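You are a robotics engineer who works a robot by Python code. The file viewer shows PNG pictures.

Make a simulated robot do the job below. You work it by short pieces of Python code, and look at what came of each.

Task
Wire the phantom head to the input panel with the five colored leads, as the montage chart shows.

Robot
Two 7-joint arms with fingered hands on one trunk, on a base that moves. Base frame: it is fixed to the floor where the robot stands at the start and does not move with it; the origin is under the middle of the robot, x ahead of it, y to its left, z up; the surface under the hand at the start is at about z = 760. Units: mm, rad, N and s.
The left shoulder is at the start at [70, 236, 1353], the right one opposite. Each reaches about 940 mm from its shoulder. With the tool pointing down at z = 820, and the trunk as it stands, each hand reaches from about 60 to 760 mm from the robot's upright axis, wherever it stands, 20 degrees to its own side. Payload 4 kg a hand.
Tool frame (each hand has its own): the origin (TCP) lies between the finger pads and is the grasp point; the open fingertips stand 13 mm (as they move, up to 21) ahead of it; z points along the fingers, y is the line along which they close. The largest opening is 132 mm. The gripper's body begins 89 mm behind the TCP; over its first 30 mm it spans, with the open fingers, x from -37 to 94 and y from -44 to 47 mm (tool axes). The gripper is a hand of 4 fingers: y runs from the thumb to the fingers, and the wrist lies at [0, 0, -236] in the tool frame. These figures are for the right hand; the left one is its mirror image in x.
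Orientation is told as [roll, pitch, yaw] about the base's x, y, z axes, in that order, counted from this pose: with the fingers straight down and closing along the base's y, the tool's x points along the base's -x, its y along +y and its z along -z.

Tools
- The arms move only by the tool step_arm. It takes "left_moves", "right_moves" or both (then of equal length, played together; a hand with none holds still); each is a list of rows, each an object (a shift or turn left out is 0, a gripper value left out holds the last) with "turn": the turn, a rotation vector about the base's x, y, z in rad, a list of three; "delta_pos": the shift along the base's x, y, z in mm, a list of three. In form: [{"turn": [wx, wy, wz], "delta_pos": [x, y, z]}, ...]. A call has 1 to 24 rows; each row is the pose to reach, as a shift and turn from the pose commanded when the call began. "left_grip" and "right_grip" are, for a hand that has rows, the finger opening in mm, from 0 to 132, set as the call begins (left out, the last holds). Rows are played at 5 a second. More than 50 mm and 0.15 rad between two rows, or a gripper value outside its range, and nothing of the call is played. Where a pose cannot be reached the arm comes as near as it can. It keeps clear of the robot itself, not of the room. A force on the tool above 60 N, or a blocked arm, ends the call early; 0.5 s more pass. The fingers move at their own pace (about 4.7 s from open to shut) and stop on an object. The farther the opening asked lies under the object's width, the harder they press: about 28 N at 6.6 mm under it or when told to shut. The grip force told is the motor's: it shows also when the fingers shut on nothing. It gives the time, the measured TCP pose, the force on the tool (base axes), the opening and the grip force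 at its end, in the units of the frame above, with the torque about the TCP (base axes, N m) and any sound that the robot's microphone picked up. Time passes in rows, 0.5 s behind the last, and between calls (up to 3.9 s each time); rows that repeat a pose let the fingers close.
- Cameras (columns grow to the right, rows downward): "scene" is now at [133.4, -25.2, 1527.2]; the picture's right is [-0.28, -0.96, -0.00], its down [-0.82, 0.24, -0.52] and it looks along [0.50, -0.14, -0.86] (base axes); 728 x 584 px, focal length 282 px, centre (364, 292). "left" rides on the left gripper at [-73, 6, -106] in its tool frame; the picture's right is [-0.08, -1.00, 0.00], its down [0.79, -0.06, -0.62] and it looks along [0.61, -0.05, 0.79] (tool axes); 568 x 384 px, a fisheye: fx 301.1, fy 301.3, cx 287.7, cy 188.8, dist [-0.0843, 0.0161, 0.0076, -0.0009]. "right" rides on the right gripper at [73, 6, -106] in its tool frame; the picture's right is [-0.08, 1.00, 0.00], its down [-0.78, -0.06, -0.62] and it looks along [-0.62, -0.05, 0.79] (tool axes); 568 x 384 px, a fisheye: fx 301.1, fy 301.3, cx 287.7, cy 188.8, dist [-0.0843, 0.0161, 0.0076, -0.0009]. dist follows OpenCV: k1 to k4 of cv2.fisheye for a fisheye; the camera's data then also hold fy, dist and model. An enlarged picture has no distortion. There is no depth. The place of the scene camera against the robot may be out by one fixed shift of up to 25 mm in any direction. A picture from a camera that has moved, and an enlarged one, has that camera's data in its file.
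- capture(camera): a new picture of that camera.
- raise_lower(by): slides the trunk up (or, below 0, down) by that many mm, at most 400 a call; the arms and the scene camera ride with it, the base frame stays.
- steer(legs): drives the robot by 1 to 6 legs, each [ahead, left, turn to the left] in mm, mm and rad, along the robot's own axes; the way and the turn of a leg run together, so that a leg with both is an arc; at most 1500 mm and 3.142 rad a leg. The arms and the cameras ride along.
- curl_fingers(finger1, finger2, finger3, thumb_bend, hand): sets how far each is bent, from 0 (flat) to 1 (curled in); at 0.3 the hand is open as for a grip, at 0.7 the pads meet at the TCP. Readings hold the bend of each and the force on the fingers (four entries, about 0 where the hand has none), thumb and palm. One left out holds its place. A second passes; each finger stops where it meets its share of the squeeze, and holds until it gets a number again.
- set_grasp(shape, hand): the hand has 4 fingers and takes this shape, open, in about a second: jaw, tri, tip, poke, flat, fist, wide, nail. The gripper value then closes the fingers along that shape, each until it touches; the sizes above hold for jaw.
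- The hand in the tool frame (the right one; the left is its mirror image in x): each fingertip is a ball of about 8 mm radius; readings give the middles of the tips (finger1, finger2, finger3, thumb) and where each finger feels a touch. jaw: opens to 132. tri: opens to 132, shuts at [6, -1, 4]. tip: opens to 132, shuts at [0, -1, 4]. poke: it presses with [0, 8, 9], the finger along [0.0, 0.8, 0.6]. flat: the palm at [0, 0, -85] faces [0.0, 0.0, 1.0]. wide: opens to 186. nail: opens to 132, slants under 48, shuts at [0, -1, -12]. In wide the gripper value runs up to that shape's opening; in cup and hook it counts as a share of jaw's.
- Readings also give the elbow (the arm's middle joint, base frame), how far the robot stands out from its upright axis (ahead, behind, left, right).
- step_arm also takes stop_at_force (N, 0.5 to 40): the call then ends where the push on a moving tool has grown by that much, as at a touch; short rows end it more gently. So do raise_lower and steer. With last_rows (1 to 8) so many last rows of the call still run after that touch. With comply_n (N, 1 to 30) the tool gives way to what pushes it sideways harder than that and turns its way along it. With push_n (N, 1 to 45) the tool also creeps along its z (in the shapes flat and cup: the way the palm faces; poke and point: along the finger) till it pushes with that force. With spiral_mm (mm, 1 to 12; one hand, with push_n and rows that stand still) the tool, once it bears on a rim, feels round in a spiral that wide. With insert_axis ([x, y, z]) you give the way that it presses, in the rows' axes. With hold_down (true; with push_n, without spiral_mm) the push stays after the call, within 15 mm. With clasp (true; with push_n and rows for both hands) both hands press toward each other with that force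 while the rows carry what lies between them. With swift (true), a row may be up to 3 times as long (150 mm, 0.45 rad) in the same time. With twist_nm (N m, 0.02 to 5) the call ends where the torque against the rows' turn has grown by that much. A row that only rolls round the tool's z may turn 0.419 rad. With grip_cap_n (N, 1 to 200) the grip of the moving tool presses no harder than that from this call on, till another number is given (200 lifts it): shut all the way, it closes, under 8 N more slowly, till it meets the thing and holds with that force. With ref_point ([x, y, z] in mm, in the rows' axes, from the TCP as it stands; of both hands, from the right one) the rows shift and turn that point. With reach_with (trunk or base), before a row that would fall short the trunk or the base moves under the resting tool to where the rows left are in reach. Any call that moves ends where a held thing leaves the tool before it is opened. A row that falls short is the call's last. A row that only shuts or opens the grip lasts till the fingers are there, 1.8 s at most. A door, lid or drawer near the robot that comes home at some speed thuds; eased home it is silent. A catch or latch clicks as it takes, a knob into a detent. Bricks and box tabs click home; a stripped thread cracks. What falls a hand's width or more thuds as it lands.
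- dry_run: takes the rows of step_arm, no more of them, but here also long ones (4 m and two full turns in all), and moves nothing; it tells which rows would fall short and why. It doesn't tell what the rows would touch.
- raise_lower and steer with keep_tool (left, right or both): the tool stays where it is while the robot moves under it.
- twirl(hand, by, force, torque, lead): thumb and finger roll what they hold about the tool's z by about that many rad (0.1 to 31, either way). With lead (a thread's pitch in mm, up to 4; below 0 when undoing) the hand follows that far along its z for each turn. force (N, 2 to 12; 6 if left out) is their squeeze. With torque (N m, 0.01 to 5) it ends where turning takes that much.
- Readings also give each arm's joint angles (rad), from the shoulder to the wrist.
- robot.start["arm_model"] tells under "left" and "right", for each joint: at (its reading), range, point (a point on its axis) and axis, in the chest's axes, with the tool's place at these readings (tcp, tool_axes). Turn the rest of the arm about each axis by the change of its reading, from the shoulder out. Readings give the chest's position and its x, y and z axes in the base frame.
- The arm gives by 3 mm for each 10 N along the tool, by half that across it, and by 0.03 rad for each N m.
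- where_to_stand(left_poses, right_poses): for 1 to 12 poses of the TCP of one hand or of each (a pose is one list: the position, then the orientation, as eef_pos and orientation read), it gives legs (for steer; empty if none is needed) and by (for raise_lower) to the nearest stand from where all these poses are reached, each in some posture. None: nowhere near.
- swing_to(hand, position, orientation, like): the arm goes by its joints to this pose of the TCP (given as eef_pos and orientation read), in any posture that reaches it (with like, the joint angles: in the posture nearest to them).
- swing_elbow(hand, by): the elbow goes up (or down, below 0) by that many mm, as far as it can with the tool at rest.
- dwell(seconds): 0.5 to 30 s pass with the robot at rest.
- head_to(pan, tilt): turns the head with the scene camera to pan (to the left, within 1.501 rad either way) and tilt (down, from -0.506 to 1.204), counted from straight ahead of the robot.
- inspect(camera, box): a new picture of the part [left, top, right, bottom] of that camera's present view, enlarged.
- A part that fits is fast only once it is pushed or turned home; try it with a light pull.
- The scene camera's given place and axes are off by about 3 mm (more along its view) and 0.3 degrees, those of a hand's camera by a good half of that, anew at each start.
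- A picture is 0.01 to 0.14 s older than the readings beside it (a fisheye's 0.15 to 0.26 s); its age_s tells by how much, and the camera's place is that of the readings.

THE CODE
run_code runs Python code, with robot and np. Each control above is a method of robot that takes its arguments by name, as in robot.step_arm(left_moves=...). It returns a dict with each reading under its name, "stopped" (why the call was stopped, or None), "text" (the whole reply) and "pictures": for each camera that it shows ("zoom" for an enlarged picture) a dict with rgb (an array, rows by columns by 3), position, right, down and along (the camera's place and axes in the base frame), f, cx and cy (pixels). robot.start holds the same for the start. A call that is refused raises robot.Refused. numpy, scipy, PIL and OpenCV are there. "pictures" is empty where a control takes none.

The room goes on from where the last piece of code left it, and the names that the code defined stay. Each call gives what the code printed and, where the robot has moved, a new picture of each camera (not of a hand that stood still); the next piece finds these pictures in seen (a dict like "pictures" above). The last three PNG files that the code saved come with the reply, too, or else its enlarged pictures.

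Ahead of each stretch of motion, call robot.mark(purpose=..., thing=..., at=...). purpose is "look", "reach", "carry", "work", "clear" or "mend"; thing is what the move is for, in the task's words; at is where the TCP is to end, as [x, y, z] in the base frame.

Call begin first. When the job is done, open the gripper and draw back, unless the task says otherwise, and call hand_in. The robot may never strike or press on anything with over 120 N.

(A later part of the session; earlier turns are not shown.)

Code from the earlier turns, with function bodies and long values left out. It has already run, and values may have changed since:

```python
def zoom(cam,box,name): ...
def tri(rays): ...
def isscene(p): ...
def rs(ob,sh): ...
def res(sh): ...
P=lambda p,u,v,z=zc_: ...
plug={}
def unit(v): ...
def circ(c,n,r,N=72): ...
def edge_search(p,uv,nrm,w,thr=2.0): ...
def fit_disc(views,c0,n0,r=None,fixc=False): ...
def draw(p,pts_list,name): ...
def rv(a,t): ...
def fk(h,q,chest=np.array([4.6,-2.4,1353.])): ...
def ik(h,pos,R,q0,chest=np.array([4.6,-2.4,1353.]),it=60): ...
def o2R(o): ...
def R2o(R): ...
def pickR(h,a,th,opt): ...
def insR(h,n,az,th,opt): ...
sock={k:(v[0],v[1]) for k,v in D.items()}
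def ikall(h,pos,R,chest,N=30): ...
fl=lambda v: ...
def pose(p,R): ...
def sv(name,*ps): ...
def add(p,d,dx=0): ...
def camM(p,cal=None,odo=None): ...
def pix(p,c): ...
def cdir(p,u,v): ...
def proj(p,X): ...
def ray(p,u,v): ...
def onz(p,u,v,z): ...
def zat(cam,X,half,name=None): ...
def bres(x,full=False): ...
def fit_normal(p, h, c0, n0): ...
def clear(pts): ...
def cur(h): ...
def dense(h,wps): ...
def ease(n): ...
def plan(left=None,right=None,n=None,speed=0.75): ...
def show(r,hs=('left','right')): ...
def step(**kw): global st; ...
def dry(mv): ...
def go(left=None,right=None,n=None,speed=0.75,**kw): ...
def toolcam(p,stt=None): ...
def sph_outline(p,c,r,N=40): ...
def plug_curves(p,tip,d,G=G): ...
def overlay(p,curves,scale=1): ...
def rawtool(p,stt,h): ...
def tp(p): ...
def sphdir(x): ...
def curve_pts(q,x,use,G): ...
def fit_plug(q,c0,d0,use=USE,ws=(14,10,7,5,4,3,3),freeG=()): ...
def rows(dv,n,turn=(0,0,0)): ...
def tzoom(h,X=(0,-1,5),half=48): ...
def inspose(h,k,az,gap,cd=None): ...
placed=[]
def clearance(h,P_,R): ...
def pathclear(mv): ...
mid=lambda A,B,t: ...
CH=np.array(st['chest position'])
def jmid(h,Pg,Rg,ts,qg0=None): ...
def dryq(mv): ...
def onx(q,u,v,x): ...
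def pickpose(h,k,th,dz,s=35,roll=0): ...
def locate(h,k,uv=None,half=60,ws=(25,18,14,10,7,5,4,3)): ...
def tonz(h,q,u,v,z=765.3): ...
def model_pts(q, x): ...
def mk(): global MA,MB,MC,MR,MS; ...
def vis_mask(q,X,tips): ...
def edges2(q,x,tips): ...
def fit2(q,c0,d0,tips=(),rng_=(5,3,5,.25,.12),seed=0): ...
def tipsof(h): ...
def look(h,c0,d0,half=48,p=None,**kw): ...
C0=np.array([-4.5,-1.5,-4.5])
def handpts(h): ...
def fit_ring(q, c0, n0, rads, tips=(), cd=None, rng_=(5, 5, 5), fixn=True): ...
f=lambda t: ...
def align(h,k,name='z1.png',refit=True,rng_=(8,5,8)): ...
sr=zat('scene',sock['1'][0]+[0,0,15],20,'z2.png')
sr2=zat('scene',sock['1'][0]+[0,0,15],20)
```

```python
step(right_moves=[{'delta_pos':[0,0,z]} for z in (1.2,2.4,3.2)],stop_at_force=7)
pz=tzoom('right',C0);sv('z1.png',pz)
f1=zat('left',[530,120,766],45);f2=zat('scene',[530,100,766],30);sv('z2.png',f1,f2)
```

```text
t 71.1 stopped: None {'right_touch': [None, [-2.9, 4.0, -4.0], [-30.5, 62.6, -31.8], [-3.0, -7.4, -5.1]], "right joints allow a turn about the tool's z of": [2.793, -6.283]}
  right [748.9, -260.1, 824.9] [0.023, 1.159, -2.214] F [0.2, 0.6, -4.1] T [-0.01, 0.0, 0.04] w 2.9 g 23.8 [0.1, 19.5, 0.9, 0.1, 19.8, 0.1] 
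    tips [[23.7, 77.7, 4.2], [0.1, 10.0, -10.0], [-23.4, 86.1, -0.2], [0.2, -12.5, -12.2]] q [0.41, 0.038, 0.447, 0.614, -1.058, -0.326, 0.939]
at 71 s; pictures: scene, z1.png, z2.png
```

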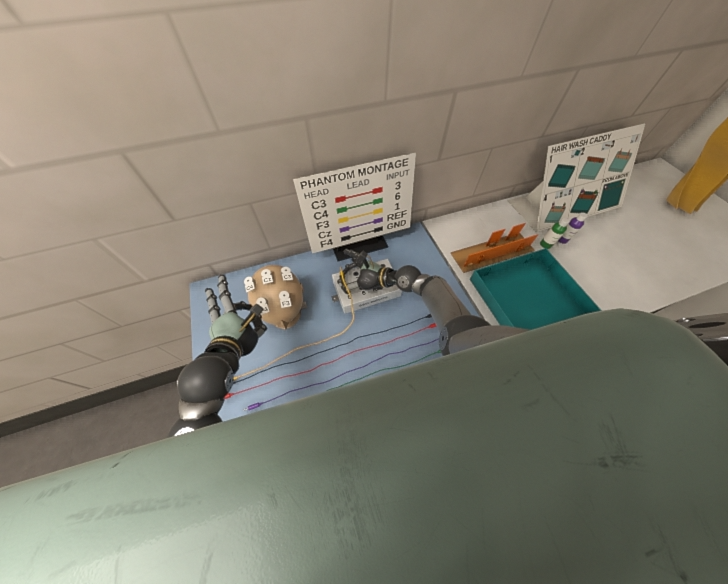

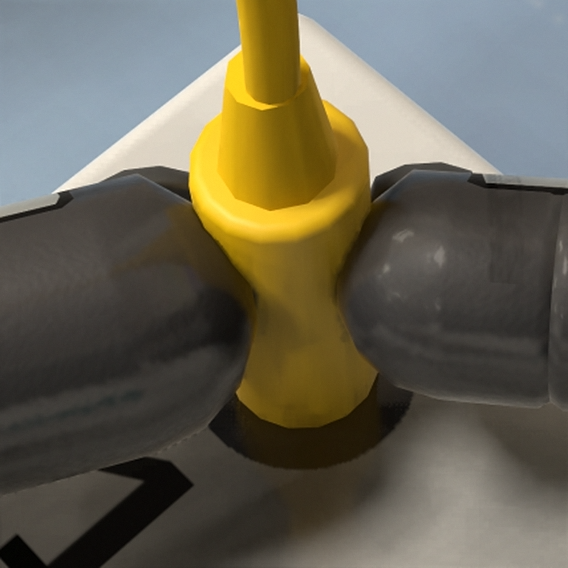

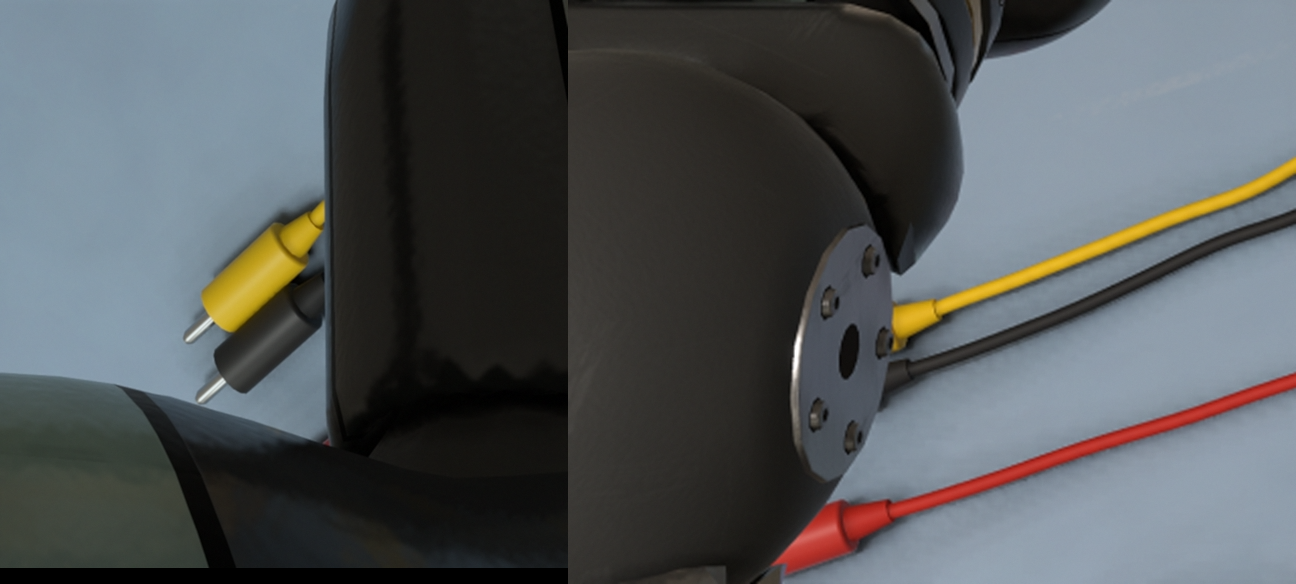

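```python
for n,uv in dict(yt=(186,342),yb=(312,217),kt=(197,402),kb=(323,287)).items(): print(n,onz(f1,*uv,765.3))
nom={'right':(np.array([-4.5,-1.3,-4]),unit([-.906,0,.423])),'left':(np.array([4.5,-1.3,-4]),unit([.906,0,.423]))}
def table(h,k,others,azs):
    global placed
    keep=placed;print(h,k)
    for az in azs:
        P_,R=inspose(h,k,az,-14.5,nom[h]);placed=[];c=clearance(h,P_,R);s_=f'  az {az}: fixed {min(c.values()):.0f} ({min(c,key=c.get)})'
        for o in others:
            placed=[o];s_+=f' {o} {clearance(h,P_,R)["plugs"]:.0f}'
        q,e,m,pts=ik(h,P_,R,[-.1,.5,-.6,1.9,0,-.3,1.4],CH);print(s_,f' ik {m:.2f}{"!" if e>2 else ""}')
    placed=keep
HS=['F3','F4','C3','Cz','C4']
for k in HS: table('left',k,[o for o in HS if o!=k],(10,-10,-25,-40,-55,-70,-85))
table('right','3',['1','GND'],(40,55,70,85))
table('right','GND',['3'],(-20,0,20,40))
table('right','REF',['3','GND'],(-55,-45,-35,-20,0,15))
table('right','6',['3','GND','REF'],(-60,-50,-40,-30))
```

```text
yt [520.75 153.25 765.3 ]
yb [525.82 102.33 765.3 ]
kt [508.48 160.38 765.3 ]
kb [512.32 111.28 765.3 ]
left F3
  az 10: fixed 5 (posts) F4 9 C3 69 Cz 73 C4 69  ik 0.32
  az -10: fixed 7 (posts) F4 -3 C3 74 Cz 50 C4 41  ik 0.61
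  az -25: fixed 10 (posts) F4 -6 C3 71 Cz 30 C4 21  ik 0.77
  az -40: fixed 9 (posts) F4 -7 C3 66 Cz 13 C4 12  ik 0.72
  az -55: fixed 6 (posts) F4 -3 C3 48 Cz 2 C4 23  ik 0.73
  az -70: fixed 1 (posts) F4 8 C3 31 Cz -8 C4 35  ik 0.78
  az -85: fixed 4 (posts) F4 9 C3 17 Cz -6 C4 36  ik 0.80
left F4
  az 10: fixed 10 (posts) F3 17 C3 90 Cz 70 C4 72  ik 0.46
  az -10: fixed 10 (posts) F3 29 C3 101 Cz 75 C4 63  ik 0.69
  az -25: fixed 10 (posts) F3 37 C3 105 Cz 75 C4 42  ik 0.84
  az -40: fixed 9 (posts) F3 46 C3 108 Cz 72 C4 22  ik 0.89
  az -55: fixed 8 (posts) F3 51 C3 107 Cz 54 C4 7  ik 0.98
  az -70: fixed 7 (posts) F3 54 C3 96 Cz 34 C4 -7  ik 0.97
  az -85: fixed 9 (posts) F3 57 C3 76 Cz 16 C4 -10  ik 0.82
left C3
  az 10: fixed 1 (posts) F3 -9 F4 31 Cz 3 C4 10  ik 0.27
  az -10: fixed 6 (posts) F3 -8 F4 29 Cz 4 C4 10  ik 0.55
  az -25: fixed 8 (posts) F3 -5 F4 17 Cz -10 C4 25  ik 0.70
  az -40: fixed 9 (posts) F3 3 F4 13 Cz -7 C4 27  ik 0.80
  az -55: fixed 8 (posts) F3 9 F4 18 Cz 2 C4 28  ik 0.88
  az -70: fixed 8 (posts) F3 8 F4 21 Cz 12 C4 19  ik 0.69
  az -85: fixed 9 (posts) F3 18 F4 40 Cz 12 C4 21  ik 0.58
left Cz
  az 10: fixed 10 (posts) F3 0 F4 -2 C3 14 C4 16  ik 0.45
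  az -10: fixed 10 (posts) F3 16 F4 2 C3 23 C4 4  ik 0.70
  az -25: fixed 10 (posts) F3 14 F4 0 C3 31 C4 1  ik 0.74
  az -40: fixed 9 (posts) F3 19 F4 1 C3 39 C4 -2  ik 0.81
  az -55: fixed 8 (posts) F3 32 F4 16 C3 44 C4 5  ik 0.91
  az -70: fixed 8 (posts) F3 45 F4 14 C3 47 C4 14  ik 0.76
  az -85: fixed 9 (posts) F3 52 F4 18 C3 49 C4 19  ik 0.67
left C4
  az 10: fixed 10 (posts) F3 39 F4 -3 C3 60 Cz 11  ik 0.61
  az -10: fixed 10 (posts) F3 50 F4 3 C3 73 Cz 20  ik 0.75
  az -25: fixed 10 (posts) F3 57 F4 9 C3 80 Cz 28  ik 0.85
  az -40: fixed 9 (posts) F3 69 F4 8 C3 87 Cz 36  ik 0.87
  az -55: fixed 8 (posts) F3 79 F4 18 C3 94 Cz 41  ik 0.94
  az -70: fixed 8 (posts) F3 86 F4 34 C3 98 Cz 45  ik 0.82
  az -85: fixed 9 (posts) F3 94 F4 43 C3 101 Cz 48  ik 0.69
right 3
  az 40: fixed -4 (panel) 1 67 GND -1  ik 0.91
  az 55: fixed 3 (panel) 1 76 GND 2  ik 0.57
  az 70: fixed -1 (chart) 1 82 GND -1  ik 0.01!
  az 85: fixed -4 (chart) 1 85 GND -3  ik 0.30!
right GND
  az -20: fixed 11 (panel) 3 43  ik 0.56
  az 0: fixed 11 (panel) 3 54  ik 0.75
  az 20: fixed 11 (panel) 3 61  ik 0.91
  az 40: fixed 11 (panel) 3 65  ik 1.04
right REF
  az -55: fixed 11 (panel) 3 30 GND 33  ik 0.00!
  az -45: fixed 11 (panel) 3 36 GND 30  ik 0.19
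  az -35: fixed 1 (panel) 3 41 GND 25  ik 0.33
  az -20: fixed -7 (panel) 3 44 GND 16  ik 0.50
  az 0: fixed -7 (panel) 3 48 GND 5  ik 0.69
  az 15: fixed -6 (panel) 3 46 GND -1  ik 0.82
right 6
  az -60: fixed 7 (posts) 3 61 GND 68 REF 34  ik 0.00!
  az -50: fixed 11 (panel) 3 63 GND 54 REF 31  ik 0.00!
  az -40: fixed 7 (panel) 3 65 GND 39 REF 28  ik 0.17
  az -30: fixed -5 (panel) 3 64 GND 23 REF 22  ik 0.31
at 71 s; pictures: none, as the robot has not moved
```

```python
placed=['1']
Pr,Rr=cur('right');back=unit(-Rr[:,2]*[1,1,0])
Pg,Rg=pickpose('right','kR',0,22,s=27)
J=jmid('right',Pg,Rg,(.2,.6),qg0=[0.1,.3,-.3,1.6,0,-1.6,0])
w=[(Pr+back*18+[0,0,5],Rr),(Pr+[-35,-95,28],J[0][1]),([620,-470,850],J[1][1]),(Pg,Rg)]
mv=plan(right=w,n=19);mv['right_moves']=rows([0,0,-1],1)*3+mv['right_moves'];pathclear(mv)
if dryq(mv):
    robot.mark(purpose='clear',thing='yellow lead, plug in input 1',at=fl(w[1][0]))
    step(right_moves=rows([0,0,-1],1),right_grip=19)
    robot.mark(purpose='mend',thing='black lead, lying against the yellow plug',at=fl(Pg))
    go(right=w,n=19)
    def locate(h,k,half=60,rng_=(7,7,7,.1,.2)):
        P_,R=cur(h);A,d=plug[k];c=R.T@(A-d*28-P_);p=tzoom(h,c,half);q=tp(p)
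        c1,d1,ok,im=fit2(q,c,R.T@d,tipsof(h),rng_);o,_=camM(q);ow=P_+R@o;cw=P_+R@c1;dw=R@d1
        print(h,k,'centre',cw,'dir',dw,'ok',round(ok,2),end=' ')
        t=(765.3-ow[2])/(cw[2]-ow[2]);cw=ow+(cw-ow)*(1+(t-1)*.4);cw[2]=765.3;dw[2]=0;dw=unit(dw);print('->',cw,'moved',cw-(A-d*28))
        if ok>.55: plug[k]=(cw+dw*28,dw)
        return im
    sv('z1.png',locate('right','kR'),locate('right','rR'))
    sv('z2.png',zat('scene',sock['1'][0]+[0,0,15],20),zat('scene',[520,60,766],50))
```

```text
right goal q [ 0.03  0.02  0.36  1.48 -0.16 -1.52 -0.24] 0.0 0.42 [ 216.31 -400.19 1068.73]
right 22 {'head': (114, 0), 'panel': (-1, 0), 'table': (13, 21), 'chart': (16, 0), 'posts': (156, 0), 'plugs': (-4, 0)}
DRY every row is in reach
t 71.8 stopped: None {'right_touch': [None, [0.6, 4.1, -8.0], None, [1.1, -7.4, -8.1]], "right joints allow a turn about the tool's z of": [2.793, -6.283]}
  right [748.0, -261.2, 825.7] [0.024, 1.16, -2.218] F [-0.4, 0.2, -0.7] T [-0.02, 0.03, -0.02] w 5.5 g 0.0 [0.0, 0.5, 0.1, 0.0, 0.8, 0.1] 
    tips [[23.7, 77.7, 4.2], [0.1, 10.8, -10.3], [-23.3, 86.1, 0.8], [0.3, -13.1, -11.9]] q [0.412, 0.038, 0.449, 0.613, -1.059, -0.325, 0.937]
t 76.0 stopped: None {"right joints allow a turn about the tool's z of": [4.712, -4.712]}
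  right [555.3, -515.8, 782.1] [-0.005, 0.005, -1.532] F [0.0, -0.4, 0.6] T [0.0, -0.04, -0.01] w 19.3 g 0.0 [0.0, 0.0, 0.0, 0.0, 0.0, 0.0] 
    tips [[22.8, 100.1, -10.4], [-0.4, 17.5, -10.8], [-22.8, 98.2, -8.8], [0.1, -19.4, -12.1]] q [0.143, 0.374, 0.112, 1.286, -1.346, -1.208, 1.114]
right kR centre [ 551.61 -512.96  763.3 ] dir [ 0.05 -1.   -0.04] ok 0.75 -> [ 551.65 -512.52  765.3 ] moved [-0.65  0.39  0.15]
right rR centre [ 517.17 -506.92  763.54] dir [ 0.05 -1.   -0.03] ok 0.75 -> [ 517.4  -506.57  765.3 ] moved [-0.95  0.29  0.22]
at 76 s; pictures: scene, right, z1.png, z2.png
```

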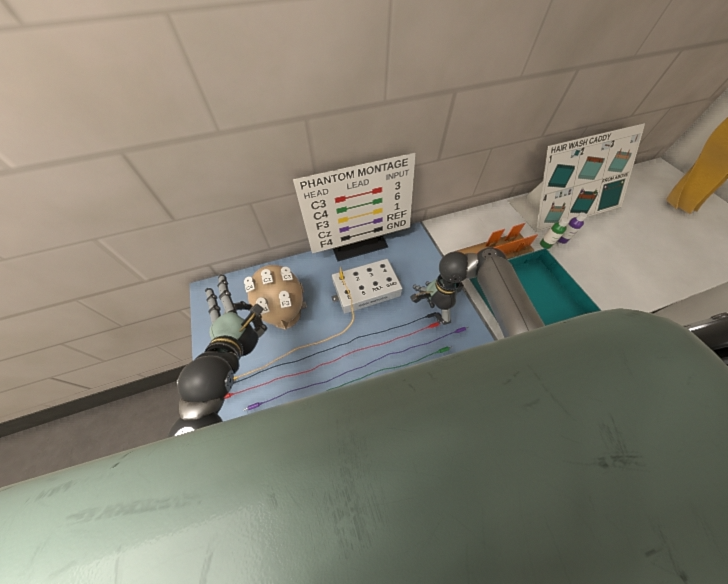

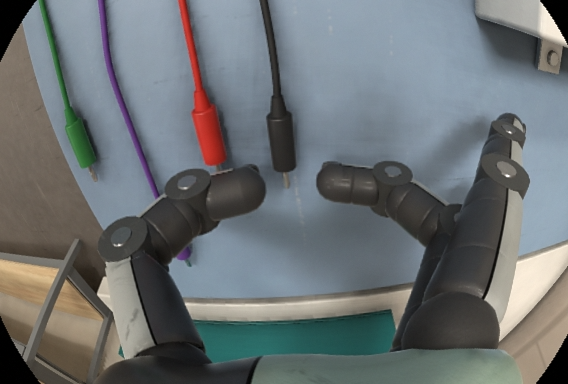

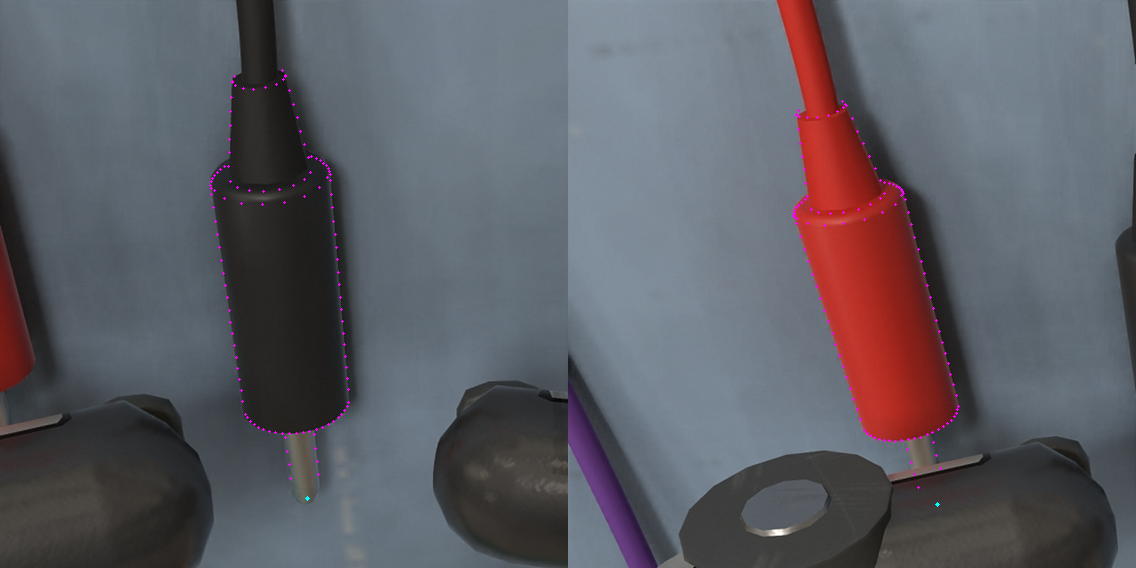

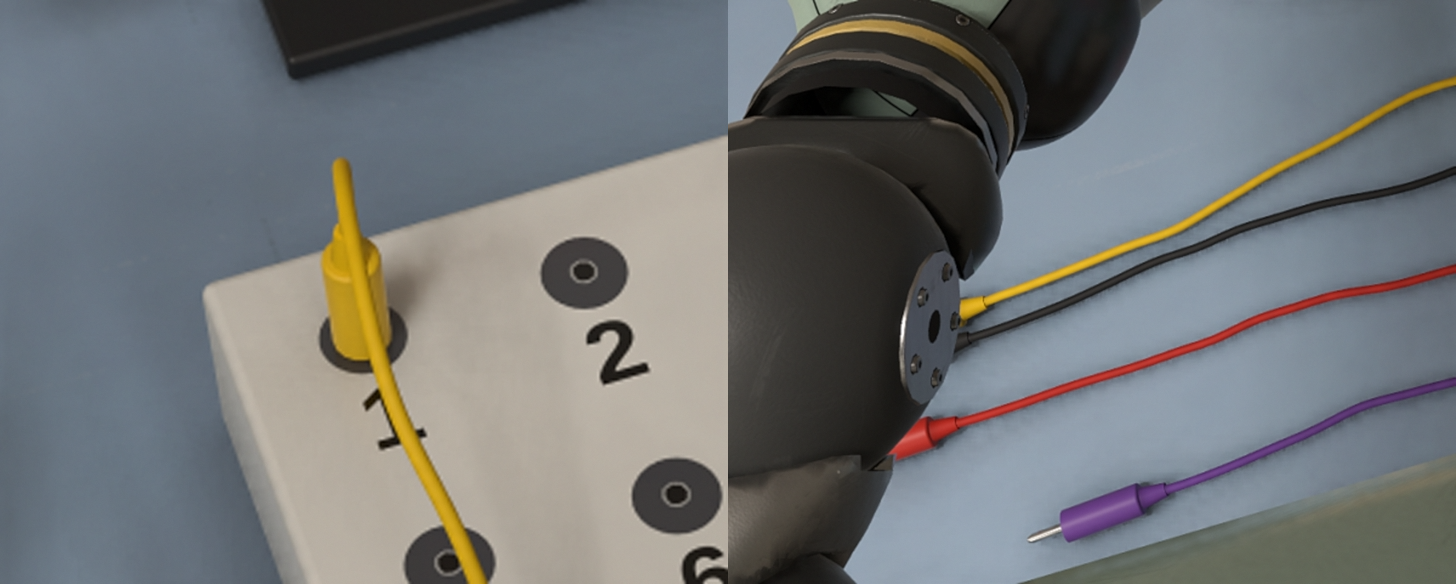

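```python
step(right_moves=[{'delta_pos':[-1.5,0,-z]} for z in (5,10,14,17,19,20.5)],stop_at_force=2.5,right_grip=16)
sv('z1.png',tzoom('right',[0,-15,-5],90))
print(dryq(plan(right=[pickpose('right','rR',27,0,roll=4)])))
```

```text
t 77.7 stopped: stopped in row 6 (right hand): the force on the tool changed by as much as was asked; the commanded pose now lies on the row's line, as far along as the tool got {'right_touch': [None, None, None, [0.6, -33.3, -6.3]], "right joints allow a turn about the tool's z of": [4.538, -4.887], 'stopped in row 6 (right hand)': "the force on the tool changed by as much as was asked; the commanded pose now lies on the row's line, as far along as the tool got"}
  right [551.9, -513.6, 764.2] [-0.007, 0.004, -1.536] F [0.1, 0.3, 0.9] T [0.02, 0.04, 0.01] w 16.3 g 0.0 [0.0, 0.0, 0.1, 0.0, 1.6, 0.0] 
    tips [[22.7, 97.5, -8.2], [0.1, 16.4, -11.6], [-22.4, 98.2, -8.1], [1.0, -18.2, -13.6]] q [0.129, 0.391, 0.059, 1.258, -1.227, -1.164, 1.04]
DRY every row is in reach
True
at 78 s; pictures: scene, right, z1.png
```

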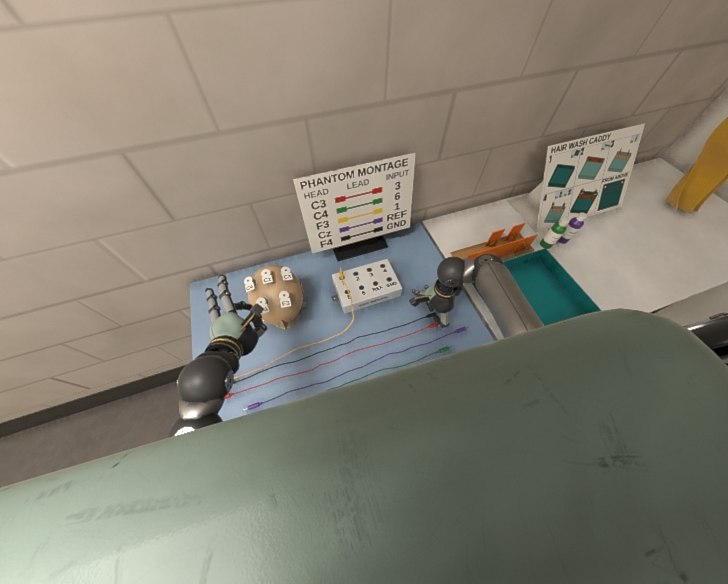

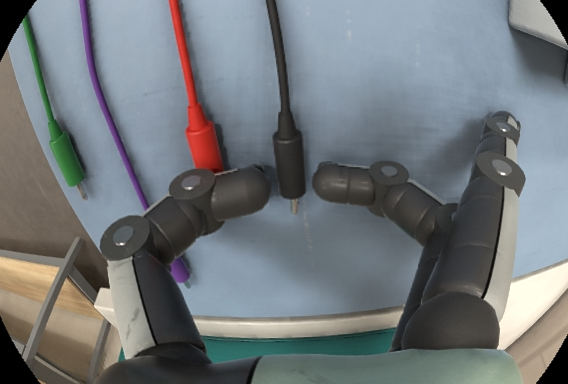

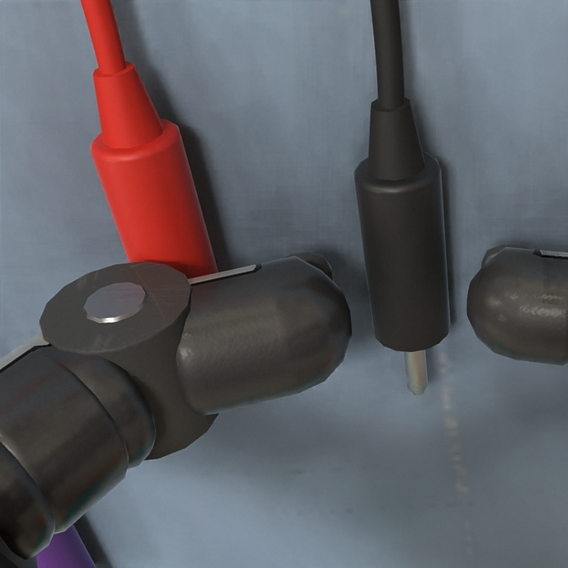

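```python
step(right_moves=rows([0,0,-1.5],2),right_grip=0,grip_cap_n=5)
pa=tzoom('right',[0,-1,-3],60)
go(right=[(cur('right')[0]+[4,-25,0],cur('right')[1])],n=5)
pb=tzoom('right',[0,-1,-3],60);sv('z1.png',pa,pb)
```

```text
t 79.4 stopped: None {'right_touch': [[23.1, 91.2, 4.0], [-1.0, 4.5, -3.3], [-22.8, 92.1, 4.7], [-1.1, -7.2, -3.7]], "right joints allow a turn about the tool's z of": [4.538, -4.887]}
  right [552.3, -513.6, 764.0] [-0.001, 0.006, -1.534] F [0.9, 0.6, 3.7] T [0.03, -0.11, 0.04] w 5.4 g 5.4 [1.2, 3.5, 0.6, 0.0, 5.8, 0.0] 
    tips [[23.1, 90.9, -3.2], [0.6, 10.8, -10.8], [-23.5, 92.1, -2.6], [-0.7, -12.9, -13.1]] q [0.129, 0.391, 0.058, 1.258, -1.22, -1.161, 1.037]
t 80.9 stopped: None {'right_touch': [[22.4, 88.1, 5.4], [-2.0, 4.4, -4.4], [-23.1, 88.9, 4.8], [-1.6, -6.5, -3.4]], "right joints allow a turn about the tool's z of": [4.887, -4.712]}
  right [556.6, -536.2, 764.2] [0.008, 0.007, -1.525] F [-0.8, 3.1, 7.2] T [0.0, -0.35, 0.13] w 5.5 g 5.0 [1.6, 5.0, 2.2, 0.1, 6.3, 0.0] 
    tips [[22.8, 87.8, -0.6], [0.6, 10.8, -10.8], [-22.5, 88.3, -0.7], [-0.7, -12.9, -13.1]] q [0.14, 0.429, 0.061, 1.222, -1.197, -1.115, 0.986]
at 81 s; pictures: scene, right, z1.png
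```

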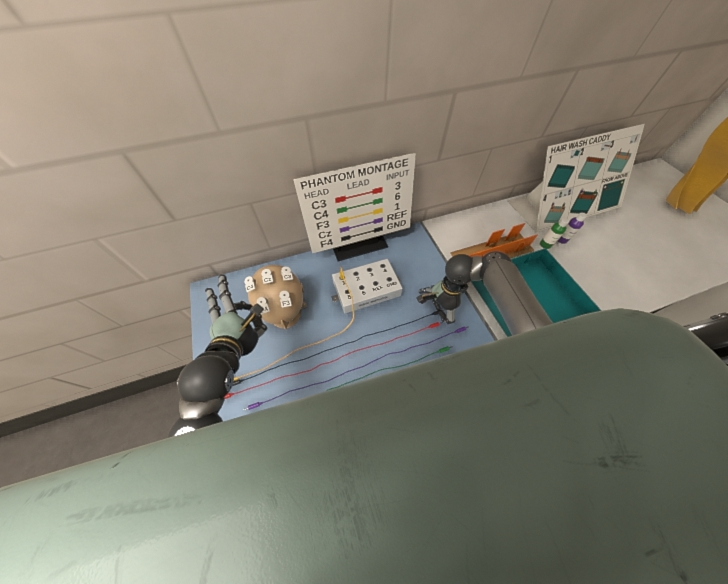

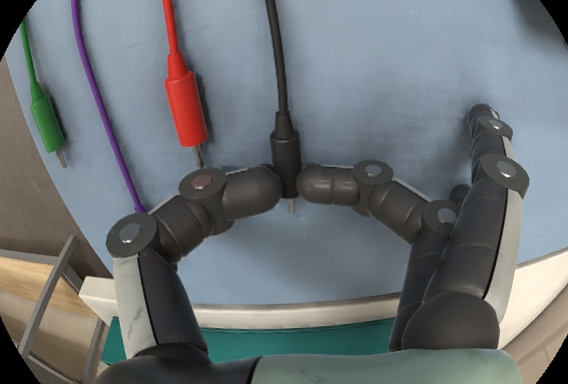

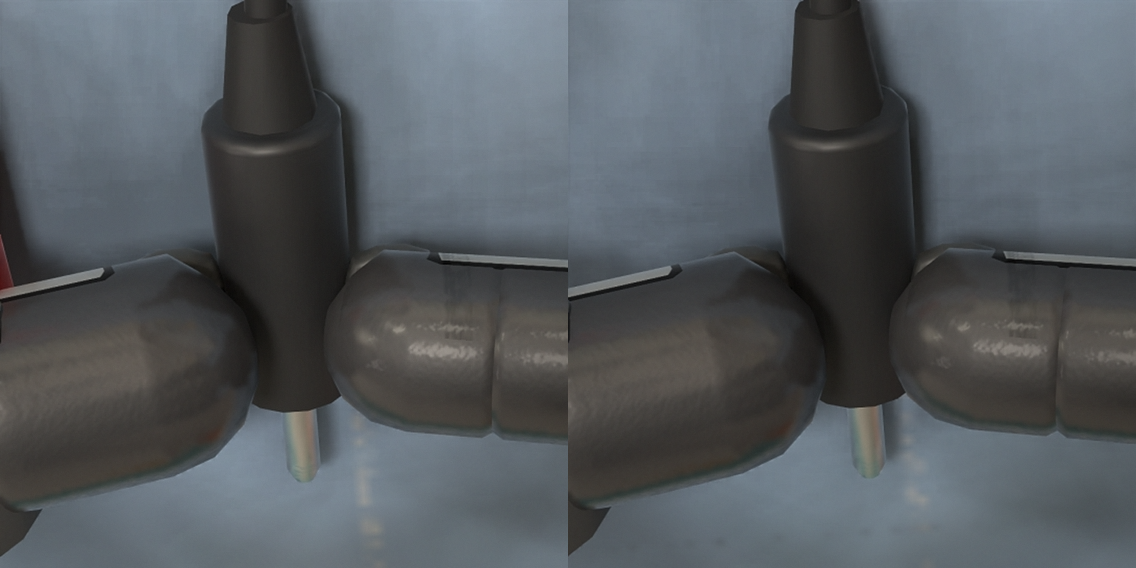

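```python
P_,R=cur('right');robot.mark(purpose='mend',thing='black lead, lying against the yellow plug',at=fl(P_+[18,-48,2]))
go(right=[(P_+[3,-8,2],R),(P_+[18,-48,2],R)],n=8)
pb=tzoom('right',[0,-1,-3],60)
f1=zat('left',[520,100,766],70);f2=zat('scene',[520,80,766],40);sv('z2.png',f1,f2,pb)
```

```text
t 83.3 stopped: stopped in row 8 (right hand): the held thing left the tool; the commanded pose is now the measured one {'right_touch': [[23.7, 83.5, 7.5], None, [-22.8, 88.3, 6.8], None], "right joints allow a turn about the tool's z of": [6.109, -4.712], 'stopped in row 8 (right hand)': 'the held thing left the tool; the commanded pose is now the measured one'}
  right [573.6, -585.8, 765.8] [0.016, 0.009, -1.518] F [-1.5, 1.0, 2.0] T [0.07, -0.14, 0.09] w 0.1 g 5.0 [1.5, 0.0, 0.6, 0.0, 0.0, 0.1] 
    tips [[22.8, 84.0, 0.1], [0.6, 4.2, -11.8], [-22.7, 88.4, -1.0], [0.2, -10.5, -13.2]] q [0.209, 0.496, 0.061, 1.087, -1.155, -1.042, 0.871]
at 83 s; pictures: scene, right, z2.png
```

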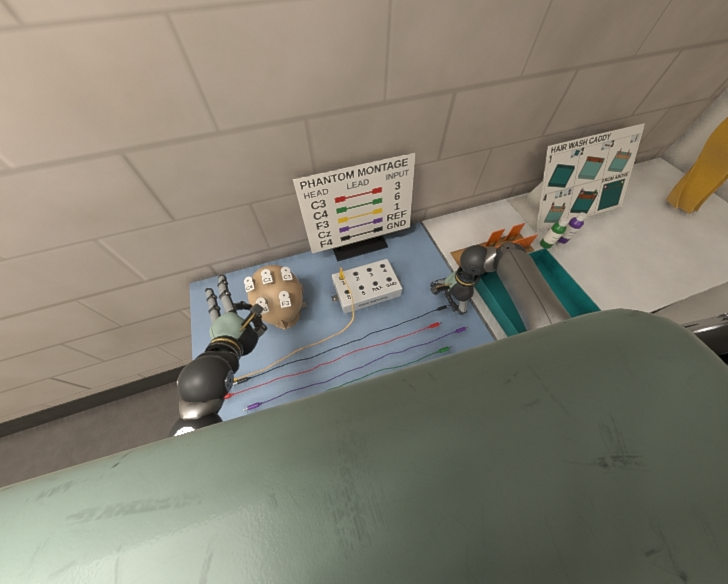

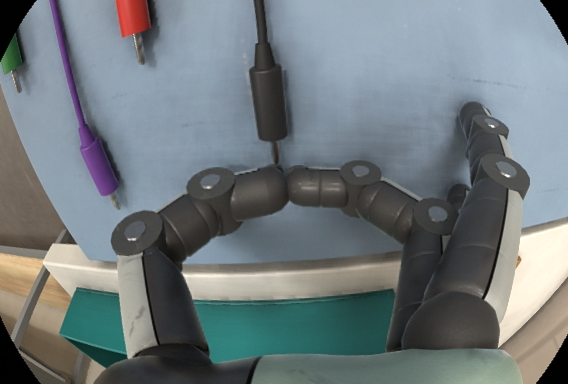

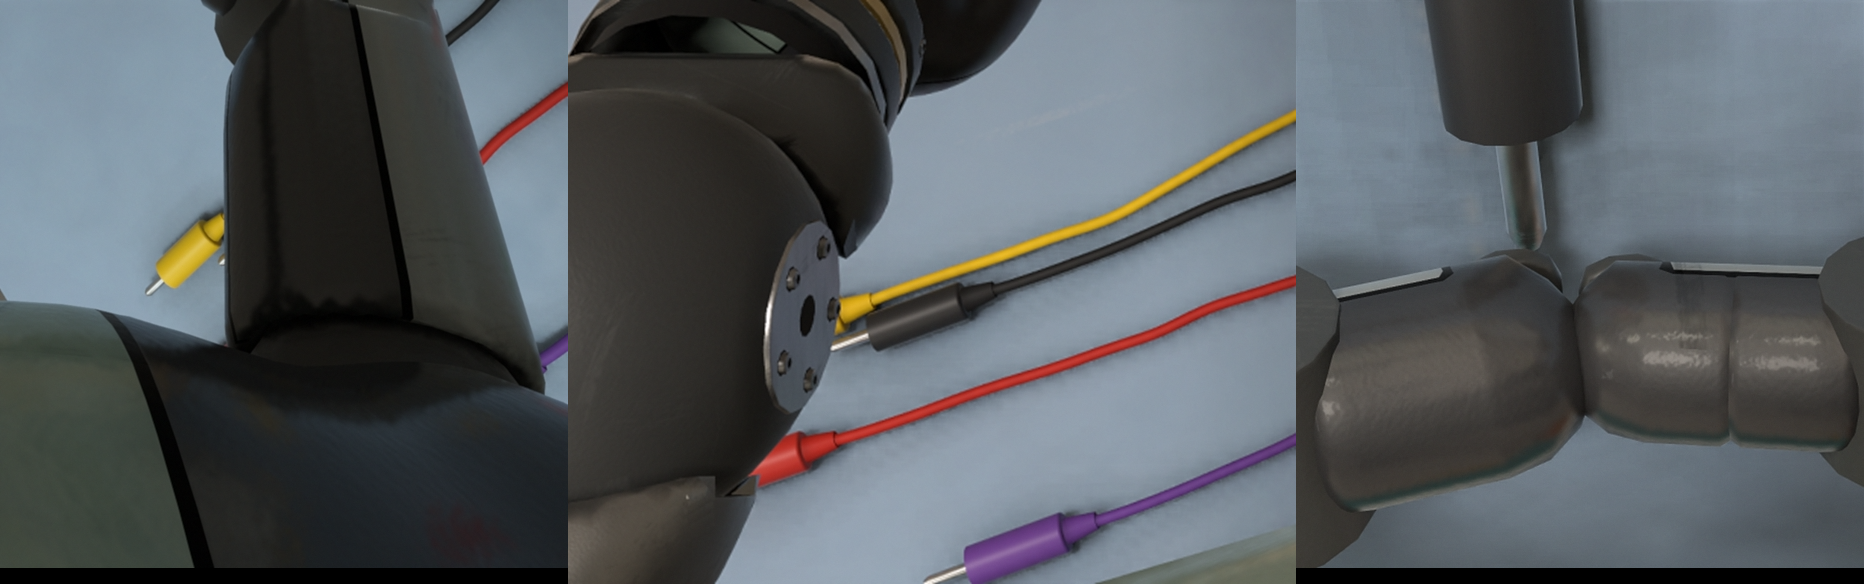

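```python
b=dict(seen['right']);b['cam']='right';q=tp(b)
A=tonz('right',q,276,166);B=tonz('right',q,264,44);plug['kR']=(A,unit(A-B));print(A,B)
im=locate('right','kR')
P_,R=cur('right');Pg,Rg=pickpose('right','kR',0,3,s=26,roll=3)
robot.mark(purpose='mend',thing='black lead, lying against the yellow plug',at=fl(Pg))
go(right=[(P_+[-2,4,7],Rg),(Pg+[0,-6,9],Rg),(Pg,Rg)],n=9,right_grip=19)
sv('z1.png',im,locate('right','kR'))
```

```text
[ 567.52 -584.47  765.3 ] [ 565.54 -532.52  765.3 ]
right kR centre [ 566.47 -555.21  766.24] dir [ 0.06 -1.   -0.03] ok 0.7 -> [ 566.45 -555.35  765.3 ] moved [-0.01  1.14  0.  ]
t 85.6 stopped: None {"right joints allow a turn about the tool's z of": [5.934, -4.712]}
  right [568.3, -555.2, 761.9] [0.047, -0.002, -1.518] F [-0.5, 0.0, 0.4] T [-0.04, -0.03, 0.02] w 18.8 g 0.0 [0.1, 0.0, 0.1, 0.0, 0.0, 0.0] 
    tips [[23.1, 103.3, -12.0], [0.3, 17.1, -10.6], [-22.5, 98.7, -9.1], [-0.9, -20.1, -12.6]] q [0.14, 0.466, 0.042, 1.204, -1.117, -1.054, 0.913]
right kR centre [ 565.97 -552.7   765.24] dir [ 0.06 -1.   -0.03] ok 0.72 -> [ 565.97 -552.68  765.3 ] moved [-0.48  2.67  0.  ]
at 86 s; pictures: scene, right, z1.png
```

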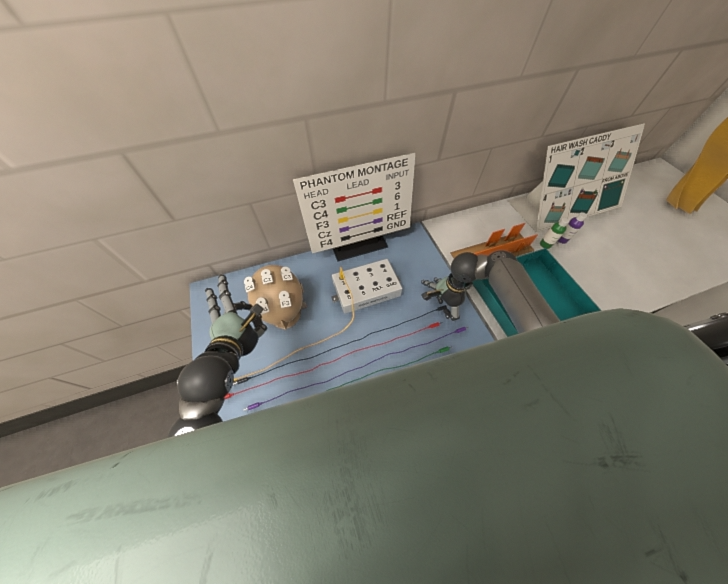

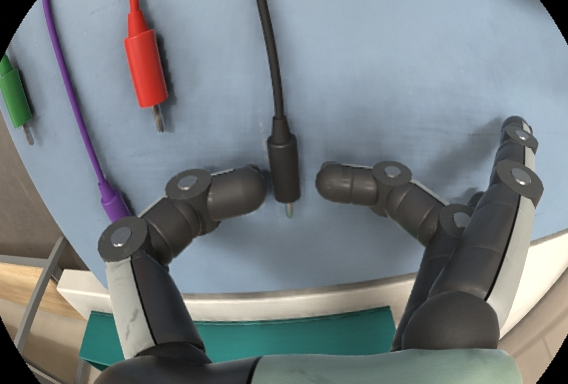

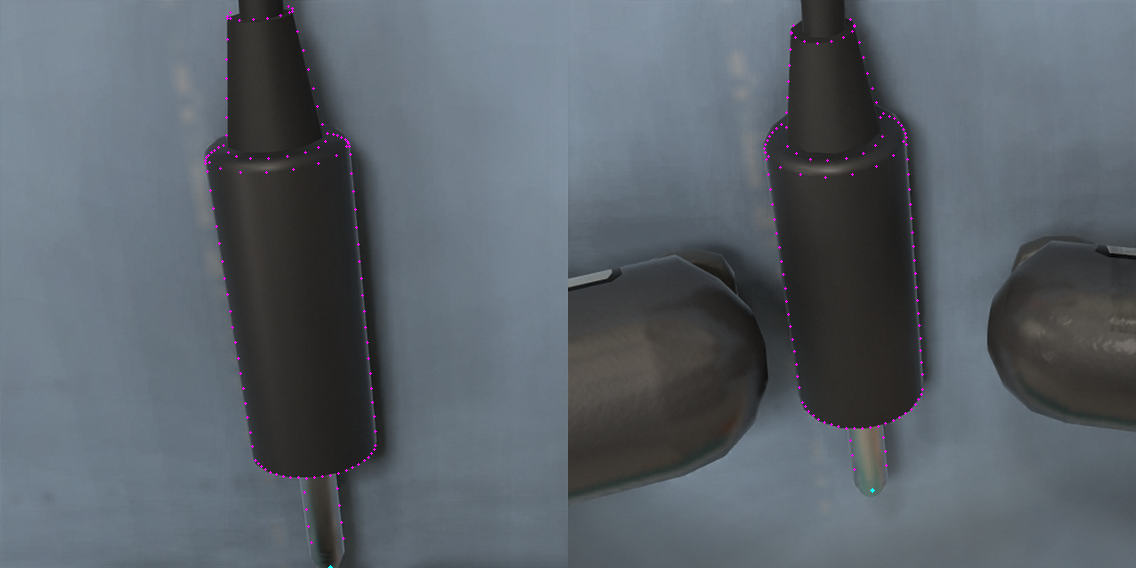

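```python
step(right_moves=[{'delta_pos':[-.8,0,-z]} for z in (2,3.2,4.2,5.2,6.2)],stop_at_force=3)
step(right_moves=rows([0,0,-.5],1)*2,right_grip=2,grip_cap_n=8)
P_,R=cur('right');robot.mark(purpose='mend',thing='black lead, lying against the yellow plug',at=fl(P_+[8,-31,2]))
go(right=[(P_+[1,-4,4],R),(P_+[8,-31,3],R)],n=7)
pb=tzoom('right',[0,-1,-3],60)
f1=zat('left',[520,100,766],70);f2=zat('scene',[520,80,766],40);sv('z2.png',f1,f2,pb)
```

```text
t 87.1 stopped: None {'right_touch': [None, None, None, [-0.9, -18.0, -3.4]], "right joints allow a turn about the tool's z of": [5.934, -4.712]}
  right [566.9, -556.6, 757.5] [0.047, -0.002, -1.518] F [-0.7, 0.8, 1.8] T [0.0, 0.04, -0.01] w 19.2 g 0.1 [0.1, 0.1, 0.1, 0.1, 2.1, 0.0] 
    tips [[23.1, 103.3, -12.0], [0.3, 17.1, -10.6], [-22.5, 98.7, -9.1], [-0.1, -18.9, -12.3]] q [0.14, 0.469, 0.03, 1.19, -1.091, -1.04, 0.895]
t 88.8 stopped: None {'right_touch': [[22.7, 91.9, 3.5], [0.3, 4.4, -9.6], [-23.3, 92.0, 3.1], [0.1, -7.1, -11.3]], "right joints allow a turn about the tool's z of": [5.934, -4.712]}
  right [569.0, -554.9, 758.6] [0.056, -0.002, -1.518] F [2.3, 0.5, 2.5] T [0.01, -0.3, -0.02] w 7.0 g 7.7 [1.5, 5.8, 1.4, 0.0, 5.9, 0.0] 
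    tips [[23.3, 91.6, -3.7], [0.4, 10.1, -11.6], [-22.8, 92.5, -4.1], [1.0, -14.7, -13.2]] q [0.134, 0.471, 0.028, 1.199, -1.08, -1.033, 0.892]
t 90.6 stopped: None {'right_touch': [[22.8, 85.9, 7.3], [0.3, 5.3, -9.8], [-22.6, 84.0, 5.8], [-0.2, -7.2, -11.0]], "right joints allow a turn about the tool's z of": [6.109, -5.061]}
  right [577.4, -584.0, 760.5] [0.069, -0.002, -1.504] F [-1.2, 4.6, 7.3] T [-0.04, -0.58, 0.34] w 6.4 g 8.1 [2.0, 6.2, 5.0, 0.0, 6.3, 0.0] 
    tips [[23.1, 86.1, -0.7], [0.4, 10.1, -11.6], [-22.8, 85.5, 1.2], [0.8, -13.2, -12.6]] q [0.166, 0.511, 0.035, 1.131, -1.072, -0.983, 0.827]
at 91 s; pictures: scene, right, z2.png
```

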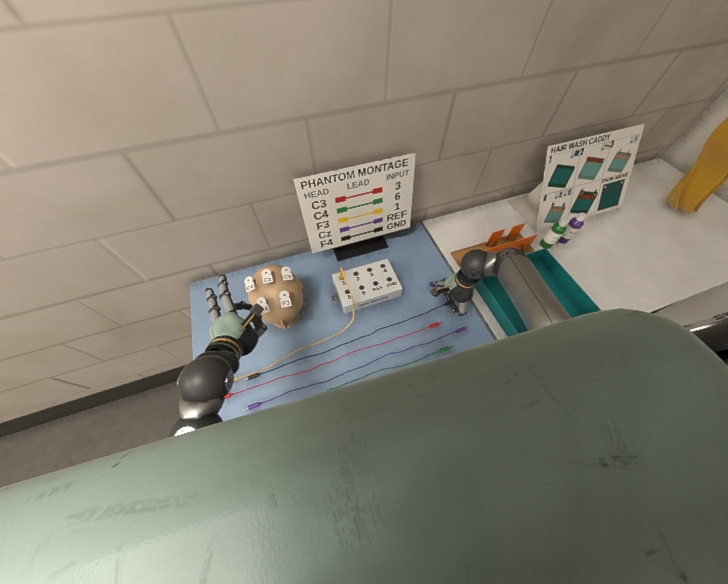

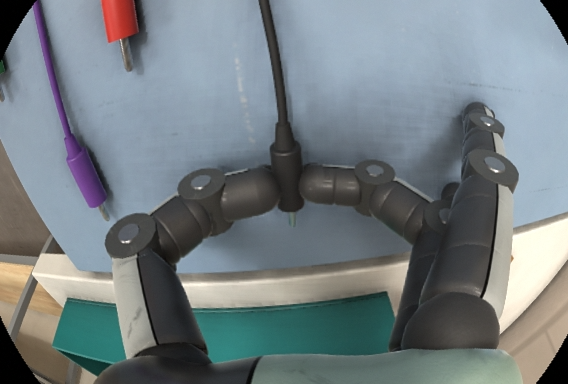

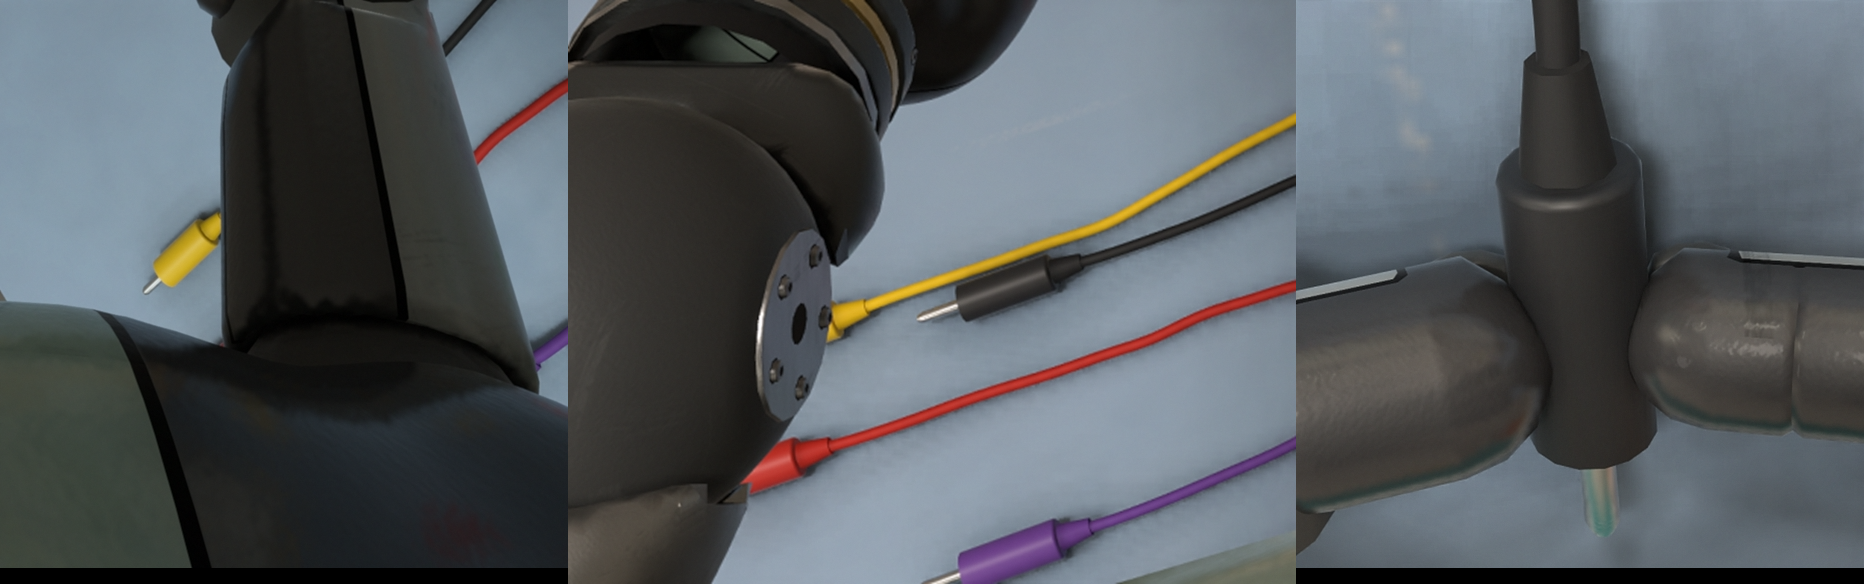

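```python
for n,uv in dict(yb=(866-568,306),rb=(831-568,445),kt=(916-568,320),kb=(1083-568,262),pb=(1092-568,526)).items(): print(n,onz(f2,*uv,765.3))
yb=onz(f2,866-568,306,765.3);d=unit([-5.07,50.9,0]);plug['yL']=(yb+d*51.5,d)
kt,kb=onz(f2,916-568,320,765.3),onz(f2,1083-568,262,765.3);plug['kL']=(kt,unit(kt-kb))
P_,R=cur('right');plug['kR']=(P_+R@np.array([-26,-1.5,-7.5]),unit(-R[:,0]*[1,1,0]))
robot.mark(purpose='clear',thing='black lead',at=fl(P_+[0,0,20]))
step(right_moves=rows([0,0,-1.5],1)*3,right_grip=18)
robot.mark(purpose='reach',thing='yellow lead, fallen plug',at=fl(pickpose('left','yL',25,0)[0]))
st=robot.set_grasp(shape='nail',hand='left')
P_,R=cur('right');Pg,Rg=pickpose('right','rR',25,14,roll=3.5)
wr=[(P_+[-3,3,22],R),(Pg+[8,-12,14],mid(R,Rg,.85)),(Pg,Rg)]
Pg,Rg=pickpose('left','yL',25,16,roll=3.5);J=jmid('left',Pg,Rg,(.35,.7),qg0=[.1,.3,-.6,1.5,.3,-1.65,.3])
wl=[([560,45,940],J[0][1]),([535,100,860],J[1][1]),(Pg,Rg)]
mv=plan(left=wl,right=wr,n=22);pathclear(mv)
if dryq(mv):
    step(**mv,left_grip=19)
    sv('z1.png',locate('left','yL'),locate('left','rL'),locate('right','rR'))
```

```text
yb [522.73  99.51 765.3 ]
rb [483.07 112.24 765.3 ]
kt [513.94  84.86 765.3 ]
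kb [517.46  33.19 765.3 ]
pb [437.16  38.71 765.3 ]
t 91.7 stopped: None {'left_mean force': [-0.02, -0.05, 0.22], 'right_mean force': [-2.89, 2.9, 9.05], 'right_touch': [[23.3, 87.0, 7.2], None, [-23.3, 84.0, 7.3], None], "right joints allow a turn about the tool's z of": [6.109, -5.061]}
  right [575.4, -583.9, 759.4] [0.073, -0.004, -1.511] F [-3.3, 2.3, 8.5] T [-0.13, -0.75, 0.22] w 15.4 g 0.0 [0.5, 0.0, 8.7, 0.0, 0.1, 0.0] 
    tips [[22.9, 87.4, -0.7], [0.6, 15.2, -10.8], [-22.8, 85.5, 1.2], [-0.3, -18.8, -12.9]] q [0.162, 0.513, 0.031, 1.134, -1.058, -0.979, 0.826]
left goal q [ 0.09  0.4  -0.73  1.54  0.31 -1.62  0.5 ] 0.0 0.39 [ 229.61  204.63 1089.11]
left 22 {'head': (78, 20), 'panel': (253, 21), 'table': (4, 21), 'chart': (199, 0), 'posts': (63, 0), 'plugs': (317, 0)}
right 22 {'head': (283, 21), 'panel': (45, 21), 'table': (-1, 0), 'chart': (173, 0), 'posts': (288, 21), 'plugs': (238, 21)}
DRY every row is in reach
t 97.5 stopped: None {"left joints allow a turn about the tool's z of": [4.887, -3.491], "right joints allow a turn about the tool's z of": [4.189, -5.76]}
  left [525.7, 122.4, 779.4] [0.064, 0.43, -1.447] F [-0.3, -0.2, -0.1] T [0.03, -0.02, -0.03] w 18.8 g 0.0 [0.0, 0.0, 0.0, 0.0, 0.0, 0.0] 
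    tips [[-22.9, 100.0, -9.6], [-0.3, 18.3, -10.5], [22.9, 103.4, -11.9], [-0.3, -19.1, -12.0]] q [0.059, 0.398, -0.6, 1.566, -0.14, -1.621, 0.833]
  right [519.0, -505.4, 773.9] [0.052, -0.436, -1.559] F [0.2, -0.5, 0.0] T [-0.01, -0.02, 0.01] w 18.3 g 0.0 [0.0, 0.0, 0.0, 0.0, 0.0, 0.1] 
    tips [[23.1, 101.9, -11.7], [-0.1, 16.9, -10.3], [-22.7, 101.7, -12.1], [0.0, -18.3, -13.2]] q [0.047, 0.543, -0.454, 1.545, -0.782, -1.445, 1.203]
left yL centre [520.03 123.94 767.97] dir [-0.1   1.   -0.01] ok 0.88 -> [519.78 125.43 765.3 ] moved [-0.63  2.54  0.  ]
left rL centre [480.74 138.02 766.41] dir [-0.07  1.   -0.05] ok 0.6 -> [480.42 138.71 765.3 ] moved [-0.97  1.2   0.18]
right rR centre [ 517.01 -503.26  767.95] dir [ 0.05 -1.   -0.03] ok 0.84 -> [ 517.01 -504.86  765.3 ] moved [-0.39  1.71  0.  ]
at 98 s; pictures: scene, right, left, z1.png
```

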